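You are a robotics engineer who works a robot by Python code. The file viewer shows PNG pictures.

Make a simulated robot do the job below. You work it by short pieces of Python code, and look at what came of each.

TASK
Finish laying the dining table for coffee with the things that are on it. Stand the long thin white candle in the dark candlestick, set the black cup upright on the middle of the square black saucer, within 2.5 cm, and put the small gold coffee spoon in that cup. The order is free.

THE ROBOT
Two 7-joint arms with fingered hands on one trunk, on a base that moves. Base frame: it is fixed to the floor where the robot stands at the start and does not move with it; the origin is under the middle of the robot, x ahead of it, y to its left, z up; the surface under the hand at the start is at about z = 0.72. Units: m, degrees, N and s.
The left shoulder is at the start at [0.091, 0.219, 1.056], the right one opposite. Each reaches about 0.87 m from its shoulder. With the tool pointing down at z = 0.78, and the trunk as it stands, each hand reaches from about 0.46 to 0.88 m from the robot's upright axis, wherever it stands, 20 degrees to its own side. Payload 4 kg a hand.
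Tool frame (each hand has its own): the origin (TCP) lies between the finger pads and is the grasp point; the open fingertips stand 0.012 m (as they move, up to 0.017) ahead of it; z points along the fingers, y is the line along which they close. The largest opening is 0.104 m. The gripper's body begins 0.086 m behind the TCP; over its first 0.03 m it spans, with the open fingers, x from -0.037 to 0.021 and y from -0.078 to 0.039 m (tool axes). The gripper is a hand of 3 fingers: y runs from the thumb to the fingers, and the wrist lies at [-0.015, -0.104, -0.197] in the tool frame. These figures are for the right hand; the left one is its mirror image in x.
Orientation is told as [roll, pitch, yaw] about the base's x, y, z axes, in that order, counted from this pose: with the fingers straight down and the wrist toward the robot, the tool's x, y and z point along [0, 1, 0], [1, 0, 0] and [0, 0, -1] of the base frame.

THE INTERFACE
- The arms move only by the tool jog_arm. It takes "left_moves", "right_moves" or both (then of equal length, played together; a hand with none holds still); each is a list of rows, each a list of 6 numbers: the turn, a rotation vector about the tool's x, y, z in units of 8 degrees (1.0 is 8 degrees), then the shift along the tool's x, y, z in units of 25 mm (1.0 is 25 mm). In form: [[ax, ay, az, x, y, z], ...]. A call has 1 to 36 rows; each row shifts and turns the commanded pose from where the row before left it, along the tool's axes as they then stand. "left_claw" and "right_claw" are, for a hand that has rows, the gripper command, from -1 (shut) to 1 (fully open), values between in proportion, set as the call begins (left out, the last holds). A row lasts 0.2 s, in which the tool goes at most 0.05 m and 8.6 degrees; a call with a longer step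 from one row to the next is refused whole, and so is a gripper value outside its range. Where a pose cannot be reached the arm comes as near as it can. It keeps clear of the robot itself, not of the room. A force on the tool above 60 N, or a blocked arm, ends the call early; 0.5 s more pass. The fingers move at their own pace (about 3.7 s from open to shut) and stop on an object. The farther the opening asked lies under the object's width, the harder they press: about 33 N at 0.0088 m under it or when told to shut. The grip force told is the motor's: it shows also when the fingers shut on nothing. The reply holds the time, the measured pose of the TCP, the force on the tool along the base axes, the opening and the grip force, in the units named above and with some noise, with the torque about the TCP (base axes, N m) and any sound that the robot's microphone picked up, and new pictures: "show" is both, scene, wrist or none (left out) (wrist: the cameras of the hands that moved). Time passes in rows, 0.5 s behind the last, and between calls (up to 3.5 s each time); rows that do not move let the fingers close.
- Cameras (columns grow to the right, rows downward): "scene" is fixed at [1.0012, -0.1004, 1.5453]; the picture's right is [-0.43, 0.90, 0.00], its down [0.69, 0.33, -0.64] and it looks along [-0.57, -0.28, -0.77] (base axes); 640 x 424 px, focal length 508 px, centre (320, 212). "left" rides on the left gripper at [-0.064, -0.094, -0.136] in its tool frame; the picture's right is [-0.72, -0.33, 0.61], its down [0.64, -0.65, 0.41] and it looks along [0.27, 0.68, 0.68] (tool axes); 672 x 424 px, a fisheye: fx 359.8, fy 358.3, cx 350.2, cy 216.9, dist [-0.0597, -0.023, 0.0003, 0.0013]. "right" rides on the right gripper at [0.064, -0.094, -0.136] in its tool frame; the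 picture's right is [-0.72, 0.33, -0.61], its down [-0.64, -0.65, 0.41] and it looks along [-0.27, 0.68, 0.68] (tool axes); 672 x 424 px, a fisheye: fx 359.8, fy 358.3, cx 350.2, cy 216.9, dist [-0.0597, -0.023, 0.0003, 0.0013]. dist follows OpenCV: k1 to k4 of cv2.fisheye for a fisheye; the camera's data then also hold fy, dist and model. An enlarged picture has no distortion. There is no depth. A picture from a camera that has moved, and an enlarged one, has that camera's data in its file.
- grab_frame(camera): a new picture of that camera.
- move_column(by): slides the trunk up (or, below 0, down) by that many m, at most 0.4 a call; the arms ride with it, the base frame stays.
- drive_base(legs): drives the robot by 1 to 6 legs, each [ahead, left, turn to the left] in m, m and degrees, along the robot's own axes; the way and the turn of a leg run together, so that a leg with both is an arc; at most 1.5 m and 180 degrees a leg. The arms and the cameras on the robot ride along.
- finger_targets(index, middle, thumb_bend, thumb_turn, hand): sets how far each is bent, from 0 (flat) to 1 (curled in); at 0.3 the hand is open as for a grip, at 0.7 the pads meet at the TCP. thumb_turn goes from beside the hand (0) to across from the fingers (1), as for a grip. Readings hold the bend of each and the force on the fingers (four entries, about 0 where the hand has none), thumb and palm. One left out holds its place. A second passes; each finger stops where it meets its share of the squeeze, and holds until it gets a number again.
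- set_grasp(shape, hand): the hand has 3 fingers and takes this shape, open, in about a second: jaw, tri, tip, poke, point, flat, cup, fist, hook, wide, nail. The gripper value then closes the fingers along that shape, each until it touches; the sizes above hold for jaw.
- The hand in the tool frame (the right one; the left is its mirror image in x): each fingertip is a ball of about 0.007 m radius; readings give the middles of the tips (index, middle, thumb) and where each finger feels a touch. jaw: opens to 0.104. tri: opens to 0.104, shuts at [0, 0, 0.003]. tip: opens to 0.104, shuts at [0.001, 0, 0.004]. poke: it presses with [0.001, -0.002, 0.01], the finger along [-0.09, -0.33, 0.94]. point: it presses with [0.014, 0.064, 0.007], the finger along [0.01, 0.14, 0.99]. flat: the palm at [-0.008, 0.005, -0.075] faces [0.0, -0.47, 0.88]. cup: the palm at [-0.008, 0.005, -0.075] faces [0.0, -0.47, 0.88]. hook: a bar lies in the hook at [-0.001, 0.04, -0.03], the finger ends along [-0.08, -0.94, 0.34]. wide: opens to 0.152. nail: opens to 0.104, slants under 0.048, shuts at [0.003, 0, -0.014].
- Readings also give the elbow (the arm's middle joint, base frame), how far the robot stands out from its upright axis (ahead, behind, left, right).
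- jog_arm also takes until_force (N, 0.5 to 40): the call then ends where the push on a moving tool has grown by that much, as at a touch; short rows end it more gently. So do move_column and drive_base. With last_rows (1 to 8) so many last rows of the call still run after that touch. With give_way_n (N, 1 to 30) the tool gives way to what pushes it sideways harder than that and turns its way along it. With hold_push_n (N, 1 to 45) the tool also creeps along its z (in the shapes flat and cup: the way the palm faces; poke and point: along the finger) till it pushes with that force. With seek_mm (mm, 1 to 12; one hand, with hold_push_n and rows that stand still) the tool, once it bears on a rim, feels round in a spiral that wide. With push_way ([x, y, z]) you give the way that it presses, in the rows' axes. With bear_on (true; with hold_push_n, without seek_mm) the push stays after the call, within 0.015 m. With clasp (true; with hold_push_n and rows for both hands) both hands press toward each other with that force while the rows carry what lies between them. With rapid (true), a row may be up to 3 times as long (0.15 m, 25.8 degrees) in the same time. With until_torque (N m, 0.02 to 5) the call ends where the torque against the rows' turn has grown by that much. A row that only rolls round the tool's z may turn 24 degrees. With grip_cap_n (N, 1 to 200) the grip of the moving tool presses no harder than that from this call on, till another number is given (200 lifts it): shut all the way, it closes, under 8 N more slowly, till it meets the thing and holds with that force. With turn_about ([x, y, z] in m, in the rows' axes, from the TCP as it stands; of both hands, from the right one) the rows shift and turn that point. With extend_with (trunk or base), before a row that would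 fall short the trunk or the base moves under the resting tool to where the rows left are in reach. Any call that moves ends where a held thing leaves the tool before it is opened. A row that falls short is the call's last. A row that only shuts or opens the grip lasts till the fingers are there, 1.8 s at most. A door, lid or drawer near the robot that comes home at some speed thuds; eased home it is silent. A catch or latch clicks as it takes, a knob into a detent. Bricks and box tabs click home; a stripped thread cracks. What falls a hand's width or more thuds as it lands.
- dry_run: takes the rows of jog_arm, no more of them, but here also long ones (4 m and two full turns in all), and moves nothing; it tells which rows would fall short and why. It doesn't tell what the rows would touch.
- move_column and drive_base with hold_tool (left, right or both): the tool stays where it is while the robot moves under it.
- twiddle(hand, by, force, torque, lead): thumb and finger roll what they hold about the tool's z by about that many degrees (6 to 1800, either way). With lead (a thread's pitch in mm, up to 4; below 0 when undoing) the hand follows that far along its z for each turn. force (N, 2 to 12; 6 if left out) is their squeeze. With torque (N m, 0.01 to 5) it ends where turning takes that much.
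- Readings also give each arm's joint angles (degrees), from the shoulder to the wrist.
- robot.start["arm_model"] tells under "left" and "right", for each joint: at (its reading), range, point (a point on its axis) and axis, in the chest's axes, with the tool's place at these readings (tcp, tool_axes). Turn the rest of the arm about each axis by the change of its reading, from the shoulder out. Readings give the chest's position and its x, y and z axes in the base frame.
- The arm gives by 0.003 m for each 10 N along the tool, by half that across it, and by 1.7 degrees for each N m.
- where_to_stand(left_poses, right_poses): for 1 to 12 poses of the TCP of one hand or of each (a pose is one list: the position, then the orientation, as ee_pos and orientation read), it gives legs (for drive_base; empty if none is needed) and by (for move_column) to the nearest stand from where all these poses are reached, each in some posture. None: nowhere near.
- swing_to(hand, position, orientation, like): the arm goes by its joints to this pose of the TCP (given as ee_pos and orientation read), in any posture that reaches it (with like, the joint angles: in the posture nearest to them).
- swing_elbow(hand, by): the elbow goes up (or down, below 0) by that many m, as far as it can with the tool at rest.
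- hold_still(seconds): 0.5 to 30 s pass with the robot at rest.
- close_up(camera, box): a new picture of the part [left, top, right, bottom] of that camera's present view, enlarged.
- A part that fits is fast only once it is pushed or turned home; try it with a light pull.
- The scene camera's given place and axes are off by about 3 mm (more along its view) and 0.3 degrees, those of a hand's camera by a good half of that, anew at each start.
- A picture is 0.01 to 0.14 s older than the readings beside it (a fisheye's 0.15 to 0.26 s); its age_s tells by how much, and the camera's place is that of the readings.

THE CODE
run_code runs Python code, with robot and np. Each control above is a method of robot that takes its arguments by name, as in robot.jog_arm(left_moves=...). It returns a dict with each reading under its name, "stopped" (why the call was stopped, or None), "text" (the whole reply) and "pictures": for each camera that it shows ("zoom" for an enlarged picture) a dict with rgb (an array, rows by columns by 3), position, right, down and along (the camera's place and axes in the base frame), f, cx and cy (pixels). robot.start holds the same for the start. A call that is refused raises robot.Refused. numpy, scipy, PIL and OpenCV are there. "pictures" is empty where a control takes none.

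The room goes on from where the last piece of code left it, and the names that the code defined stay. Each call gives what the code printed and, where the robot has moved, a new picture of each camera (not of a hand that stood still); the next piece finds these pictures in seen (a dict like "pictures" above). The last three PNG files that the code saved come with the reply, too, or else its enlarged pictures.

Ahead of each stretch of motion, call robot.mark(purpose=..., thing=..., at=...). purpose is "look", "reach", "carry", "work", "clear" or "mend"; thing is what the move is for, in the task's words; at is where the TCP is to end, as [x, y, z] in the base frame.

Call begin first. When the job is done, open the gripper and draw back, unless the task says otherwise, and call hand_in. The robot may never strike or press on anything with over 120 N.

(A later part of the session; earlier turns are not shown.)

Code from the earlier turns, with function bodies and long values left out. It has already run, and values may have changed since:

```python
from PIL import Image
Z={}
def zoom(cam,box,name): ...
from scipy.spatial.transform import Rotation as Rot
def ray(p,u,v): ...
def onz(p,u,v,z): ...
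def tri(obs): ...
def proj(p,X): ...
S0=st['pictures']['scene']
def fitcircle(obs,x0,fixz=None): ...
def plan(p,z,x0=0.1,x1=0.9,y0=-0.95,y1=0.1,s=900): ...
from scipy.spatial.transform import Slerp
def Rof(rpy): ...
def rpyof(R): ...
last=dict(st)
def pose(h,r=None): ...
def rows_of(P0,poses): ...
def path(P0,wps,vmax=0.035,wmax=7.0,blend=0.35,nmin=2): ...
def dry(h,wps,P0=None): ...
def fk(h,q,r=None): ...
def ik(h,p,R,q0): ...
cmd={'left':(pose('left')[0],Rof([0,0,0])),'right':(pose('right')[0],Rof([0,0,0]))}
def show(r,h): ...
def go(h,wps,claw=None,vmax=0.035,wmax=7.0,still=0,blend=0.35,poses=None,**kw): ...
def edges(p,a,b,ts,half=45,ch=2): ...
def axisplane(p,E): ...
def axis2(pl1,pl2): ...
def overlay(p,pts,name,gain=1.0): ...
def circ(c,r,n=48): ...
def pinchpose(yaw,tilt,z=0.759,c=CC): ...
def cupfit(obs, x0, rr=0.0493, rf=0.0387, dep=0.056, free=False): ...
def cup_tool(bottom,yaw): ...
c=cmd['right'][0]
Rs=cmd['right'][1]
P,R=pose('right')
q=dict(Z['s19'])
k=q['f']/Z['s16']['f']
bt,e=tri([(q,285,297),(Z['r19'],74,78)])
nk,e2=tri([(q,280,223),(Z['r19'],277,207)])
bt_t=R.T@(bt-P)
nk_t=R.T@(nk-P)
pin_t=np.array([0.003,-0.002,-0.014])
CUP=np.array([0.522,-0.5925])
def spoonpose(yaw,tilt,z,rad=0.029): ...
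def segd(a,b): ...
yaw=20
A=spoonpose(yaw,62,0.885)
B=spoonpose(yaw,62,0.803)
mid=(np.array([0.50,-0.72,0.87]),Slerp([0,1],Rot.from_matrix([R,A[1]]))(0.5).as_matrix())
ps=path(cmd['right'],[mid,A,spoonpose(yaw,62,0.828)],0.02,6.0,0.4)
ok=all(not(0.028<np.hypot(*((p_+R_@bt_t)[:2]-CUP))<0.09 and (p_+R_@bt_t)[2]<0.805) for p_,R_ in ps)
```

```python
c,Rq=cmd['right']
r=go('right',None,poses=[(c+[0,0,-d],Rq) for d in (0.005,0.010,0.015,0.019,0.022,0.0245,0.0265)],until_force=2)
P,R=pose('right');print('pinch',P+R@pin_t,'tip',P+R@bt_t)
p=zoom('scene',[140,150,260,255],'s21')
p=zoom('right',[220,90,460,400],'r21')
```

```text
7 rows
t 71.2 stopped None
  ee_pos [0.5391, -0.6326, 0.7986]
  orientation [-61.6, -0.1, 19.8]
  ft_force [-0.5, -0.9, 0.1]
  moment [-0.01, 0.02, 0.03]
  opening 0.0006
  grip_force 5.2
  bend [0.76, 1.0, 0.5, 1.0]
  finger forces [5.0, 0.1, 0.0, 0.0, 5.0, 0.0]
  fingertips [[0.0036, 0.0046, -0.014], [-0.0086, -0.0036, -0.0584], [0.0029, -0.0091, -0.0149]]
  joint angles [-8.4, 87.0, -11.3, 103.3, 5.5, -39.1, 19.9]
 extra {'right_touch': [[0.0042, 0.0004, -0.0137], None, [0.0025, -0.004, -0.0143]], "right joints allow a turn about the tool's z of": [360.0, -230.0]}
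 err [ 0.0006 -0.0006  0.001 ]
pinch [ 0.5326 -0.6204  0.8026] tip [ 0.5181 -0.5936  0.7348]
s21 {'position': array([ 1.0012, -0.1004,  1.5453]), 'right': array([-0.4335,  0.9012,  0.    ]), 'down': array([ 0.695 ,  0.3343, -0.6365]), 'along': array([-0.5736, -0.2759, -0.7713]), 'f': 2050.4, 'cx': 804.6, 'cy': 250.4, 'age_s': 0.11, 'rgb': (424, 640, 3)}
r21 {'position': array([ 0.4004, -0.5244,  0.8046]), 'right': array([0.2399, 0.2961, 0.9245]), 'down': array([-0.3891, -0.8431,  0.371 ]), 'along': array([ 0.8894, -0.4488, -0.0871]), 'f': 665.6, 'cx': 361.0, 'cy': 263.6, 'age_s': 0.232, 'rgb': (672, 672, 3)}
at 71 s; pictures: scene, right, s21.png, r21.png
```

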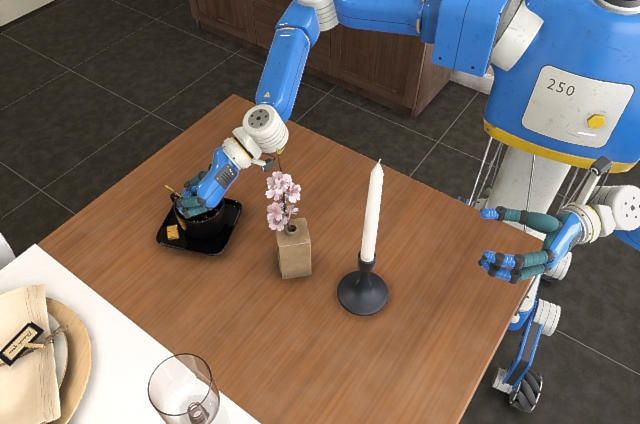

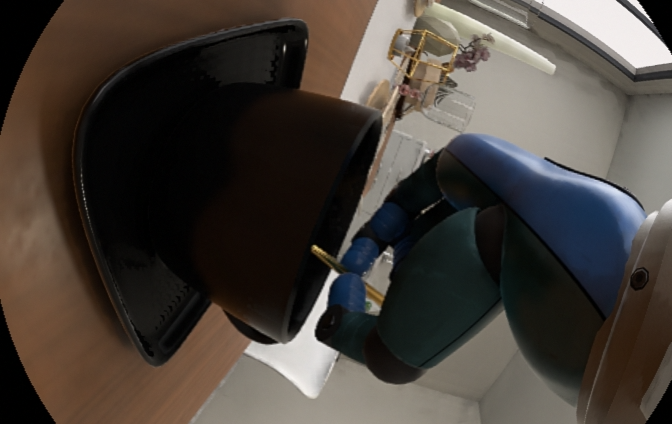

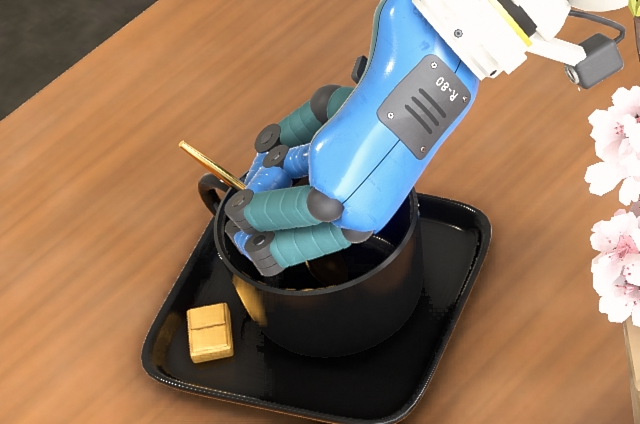

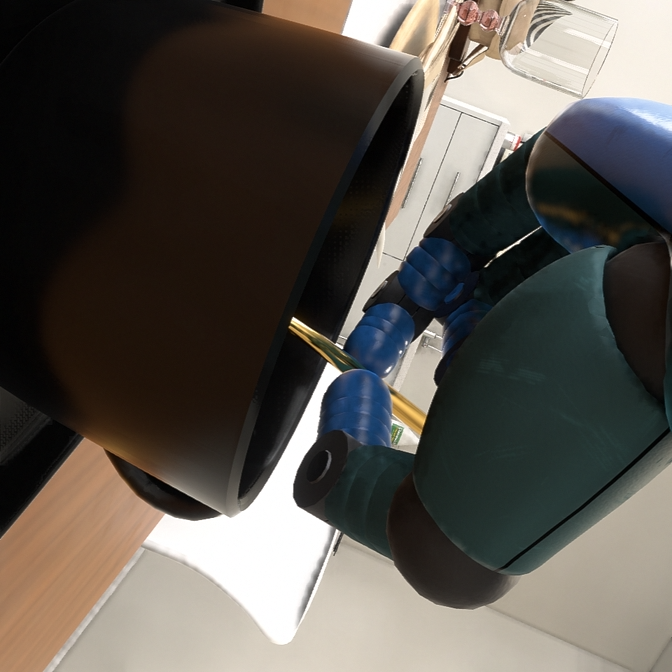

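```python
c,Rq=cmd['right']
E=np.array([0.46,-0.62,0.93])
robot.mark(purpose='clear',thing='small gold coffee spoon',at=E.tolist())
ps=[(c,Rq)]*4+path((c,Rq),[(c+Rq@[0,0,-0.02]+[0,0,0.045],Rq),(E,Rof([-50,0,20]))],0.02,5,0.5)
d=dry('right',ps,cmd['right'])
if 'every row is in reach' in d:
    r=go('right',None,poses=ps,claw=-0.2)
    p=zoom('scene',[140,160,260,265],'s22')
    p=zoom('scene',[255,135,420,325],'s23')
    p=zoom('right',[20,150,260,400],'r22')
```

```text
every row is in reach
right fingertips at the last pose, as now bent (base frame): [[0.459, -0.607, 0.936], [0.443, -0.586, 0.975], [0.445, -0.612, 0.938]]
15 rows
t 75.5 stopped None
  ee_pos [0.459, -0.62, 0.9306]
  orientation [-49.8, -0.2, 20.2]
  ft_force [-0.3, 0.1, 0.4]
  moment [0.0, -0.01, 0.03]
  opening 0.0419
  grip_force 0.1
  bend [0.64, 0.93, 0.42, 1.0]
  finger forces [0.0, 0.1, 0.0, 0.0, 0.0, 0.0]
  fingertips [[0.0013, 0.0277, -0.0139], [-0.0089, -0.0046, -0.0483], [0.0013, -0.0283, -0.0151]]
  joint angles [-48.0, 84.1, 49.7, 114.7, 53.0, -46.6, -14.7]
 extra {"right joints allow a turn about the tool's z of": [300.0, -200.0]}
 err [-0.001   0.      0.0006]
s22 {'position': array([ 1.0012, -0.1004,  1.5453]), 'right': array([-0.4335,  0.9012,  0.    ]), 'down': array([ 0.695 ,  0.3343, -0.6365]), 'along': array([-0.5736, -0.2759, -0.7713]), 'f': 2050.4, 'cx': 804.6, 'cy': 210.0, 'age_s': 0.113, 'rgb': (424, 640, 3)}
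s23 {'position': array([ 1.0012, -0.1004,  1.5453]), 'right': array([-0.4335,  0.9012,  0.    ]), 'down': array([ 0.695 ,  0.3343, -0.6365]), 'along': array([-0.5736, -0.2759, -0.7713]), 'f': 1133.1, 'cx': 280.9, 'cy': 171.8, 'age_s': 0.113, 'rgb': (424, 640, 3)}
r22 {'position': array([ 0.32  , -0.519 ,  0.9687]), 'right': array([0.3019, 0.1147, 0.9464]), 'down': array([-0.3626, -0.9043,  0.2252]), 'along': array([ 0.8817, -0.4111, -0.2314]), 'f': 271.8, 'cx': 582.7, 'cy': 89.0, 'age_s': 0.234, 'rgb': (672, 672, 3)}
at 75 s; pictures: scene, right, s22.png, s23.png, r22.png
```

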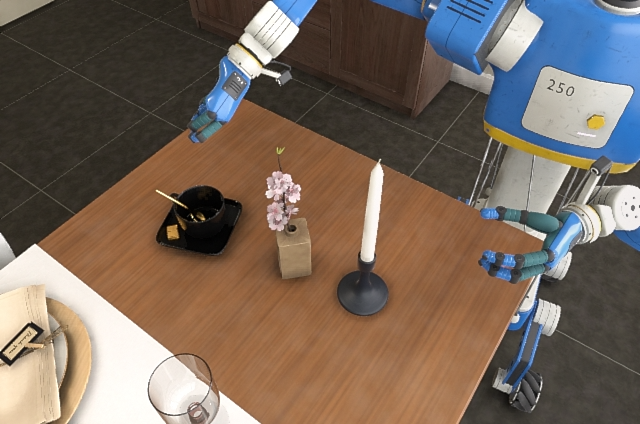

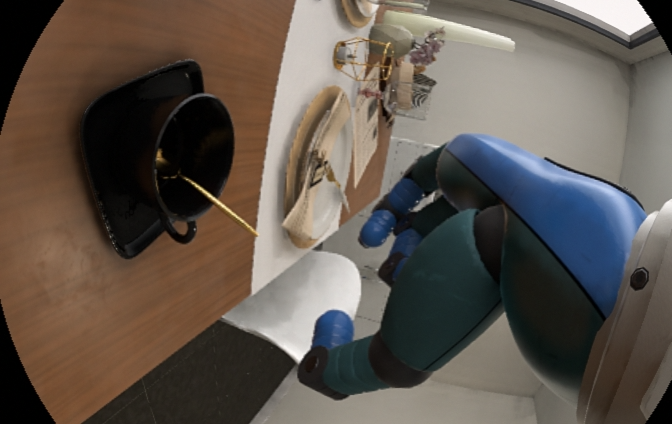

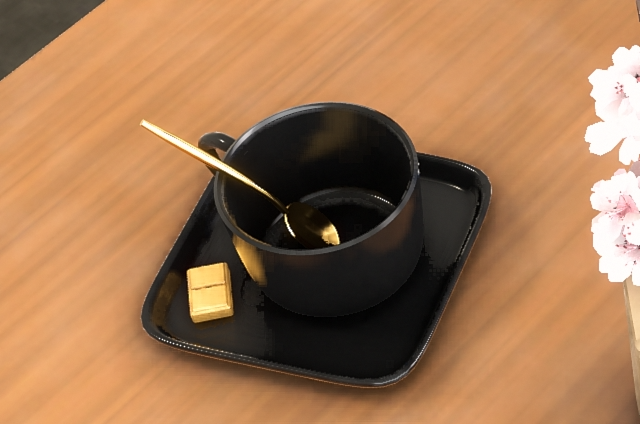

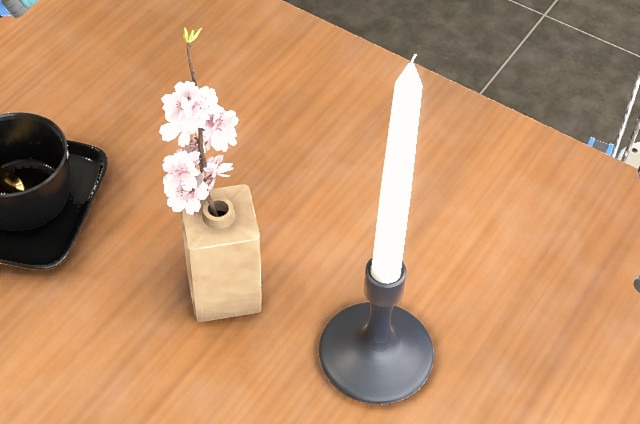

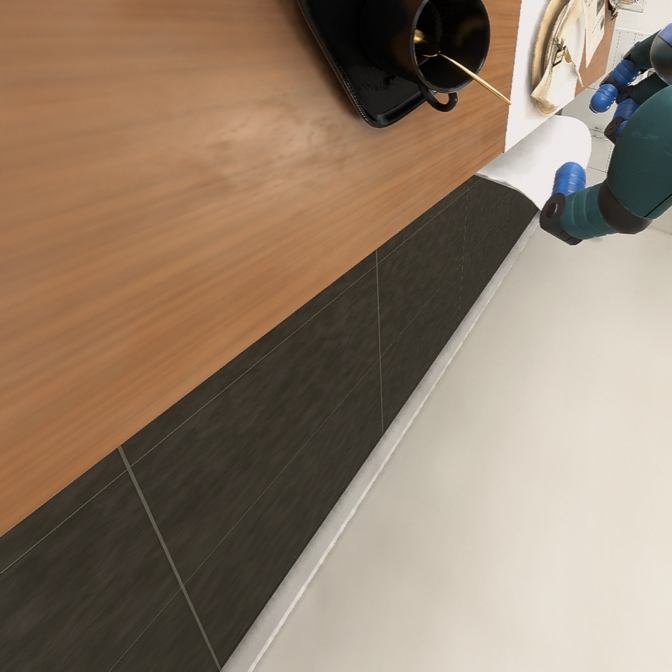

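```python
cf,e=fitcircle([(Z['s22'],[(330,102),(380,112),(410,140),(418,168),(403,208),(365,240),(305,255),(255,245),(222,218),(214,187),(232,145),(275,113)]),(seen['right'],[(205,93),(228,112),(234,145),(222,185),(186,222),(160,200),(153,165),(165,120)])],[0.52,-0.595,0.79,0.049])
sc_=np.mean([onz(Z['s22'],u_,v_,0.735) for u_,v_ in [(486,172),(144,331)]],0)
print('cup',cf,e,'saucer',sc_,'offset',np.hypot(*(cf[:2]-sc_[:2])))
gl=robot.grab_frame(camera='left')['pictures']['left']
T,e=tri([(Z['s23'],412,63),(gl,574,254)]);v=T-np.array([0.5312,-0.239,0.841]);print('candle tip',T,e,'lean',np.degrees(np.arccos(v[2]/np.linalg.norm(v))))
Image.fromarray(((S0['rgb'].astype(float)+seen['scene']['rgb'])/2).astype(np.uint8)).save('blend.png')
```

```text
cup [ 0.5227 -0.5931  0.79    0.0489] 0.0031030777620357497 saucer [ 0.5275 -0.5993  0.735 ] offset 0.007846614198645267
candle tip [ 0.5303 -0.2393  1.0596] [0.001, 0.001] lean 0.24615435929607837
at 75 s; pictures: blend.png
```

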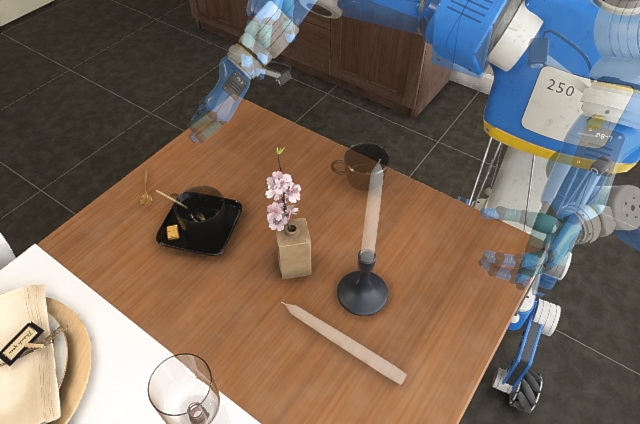

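Request:
hand_in()

```text
Handed in.
```

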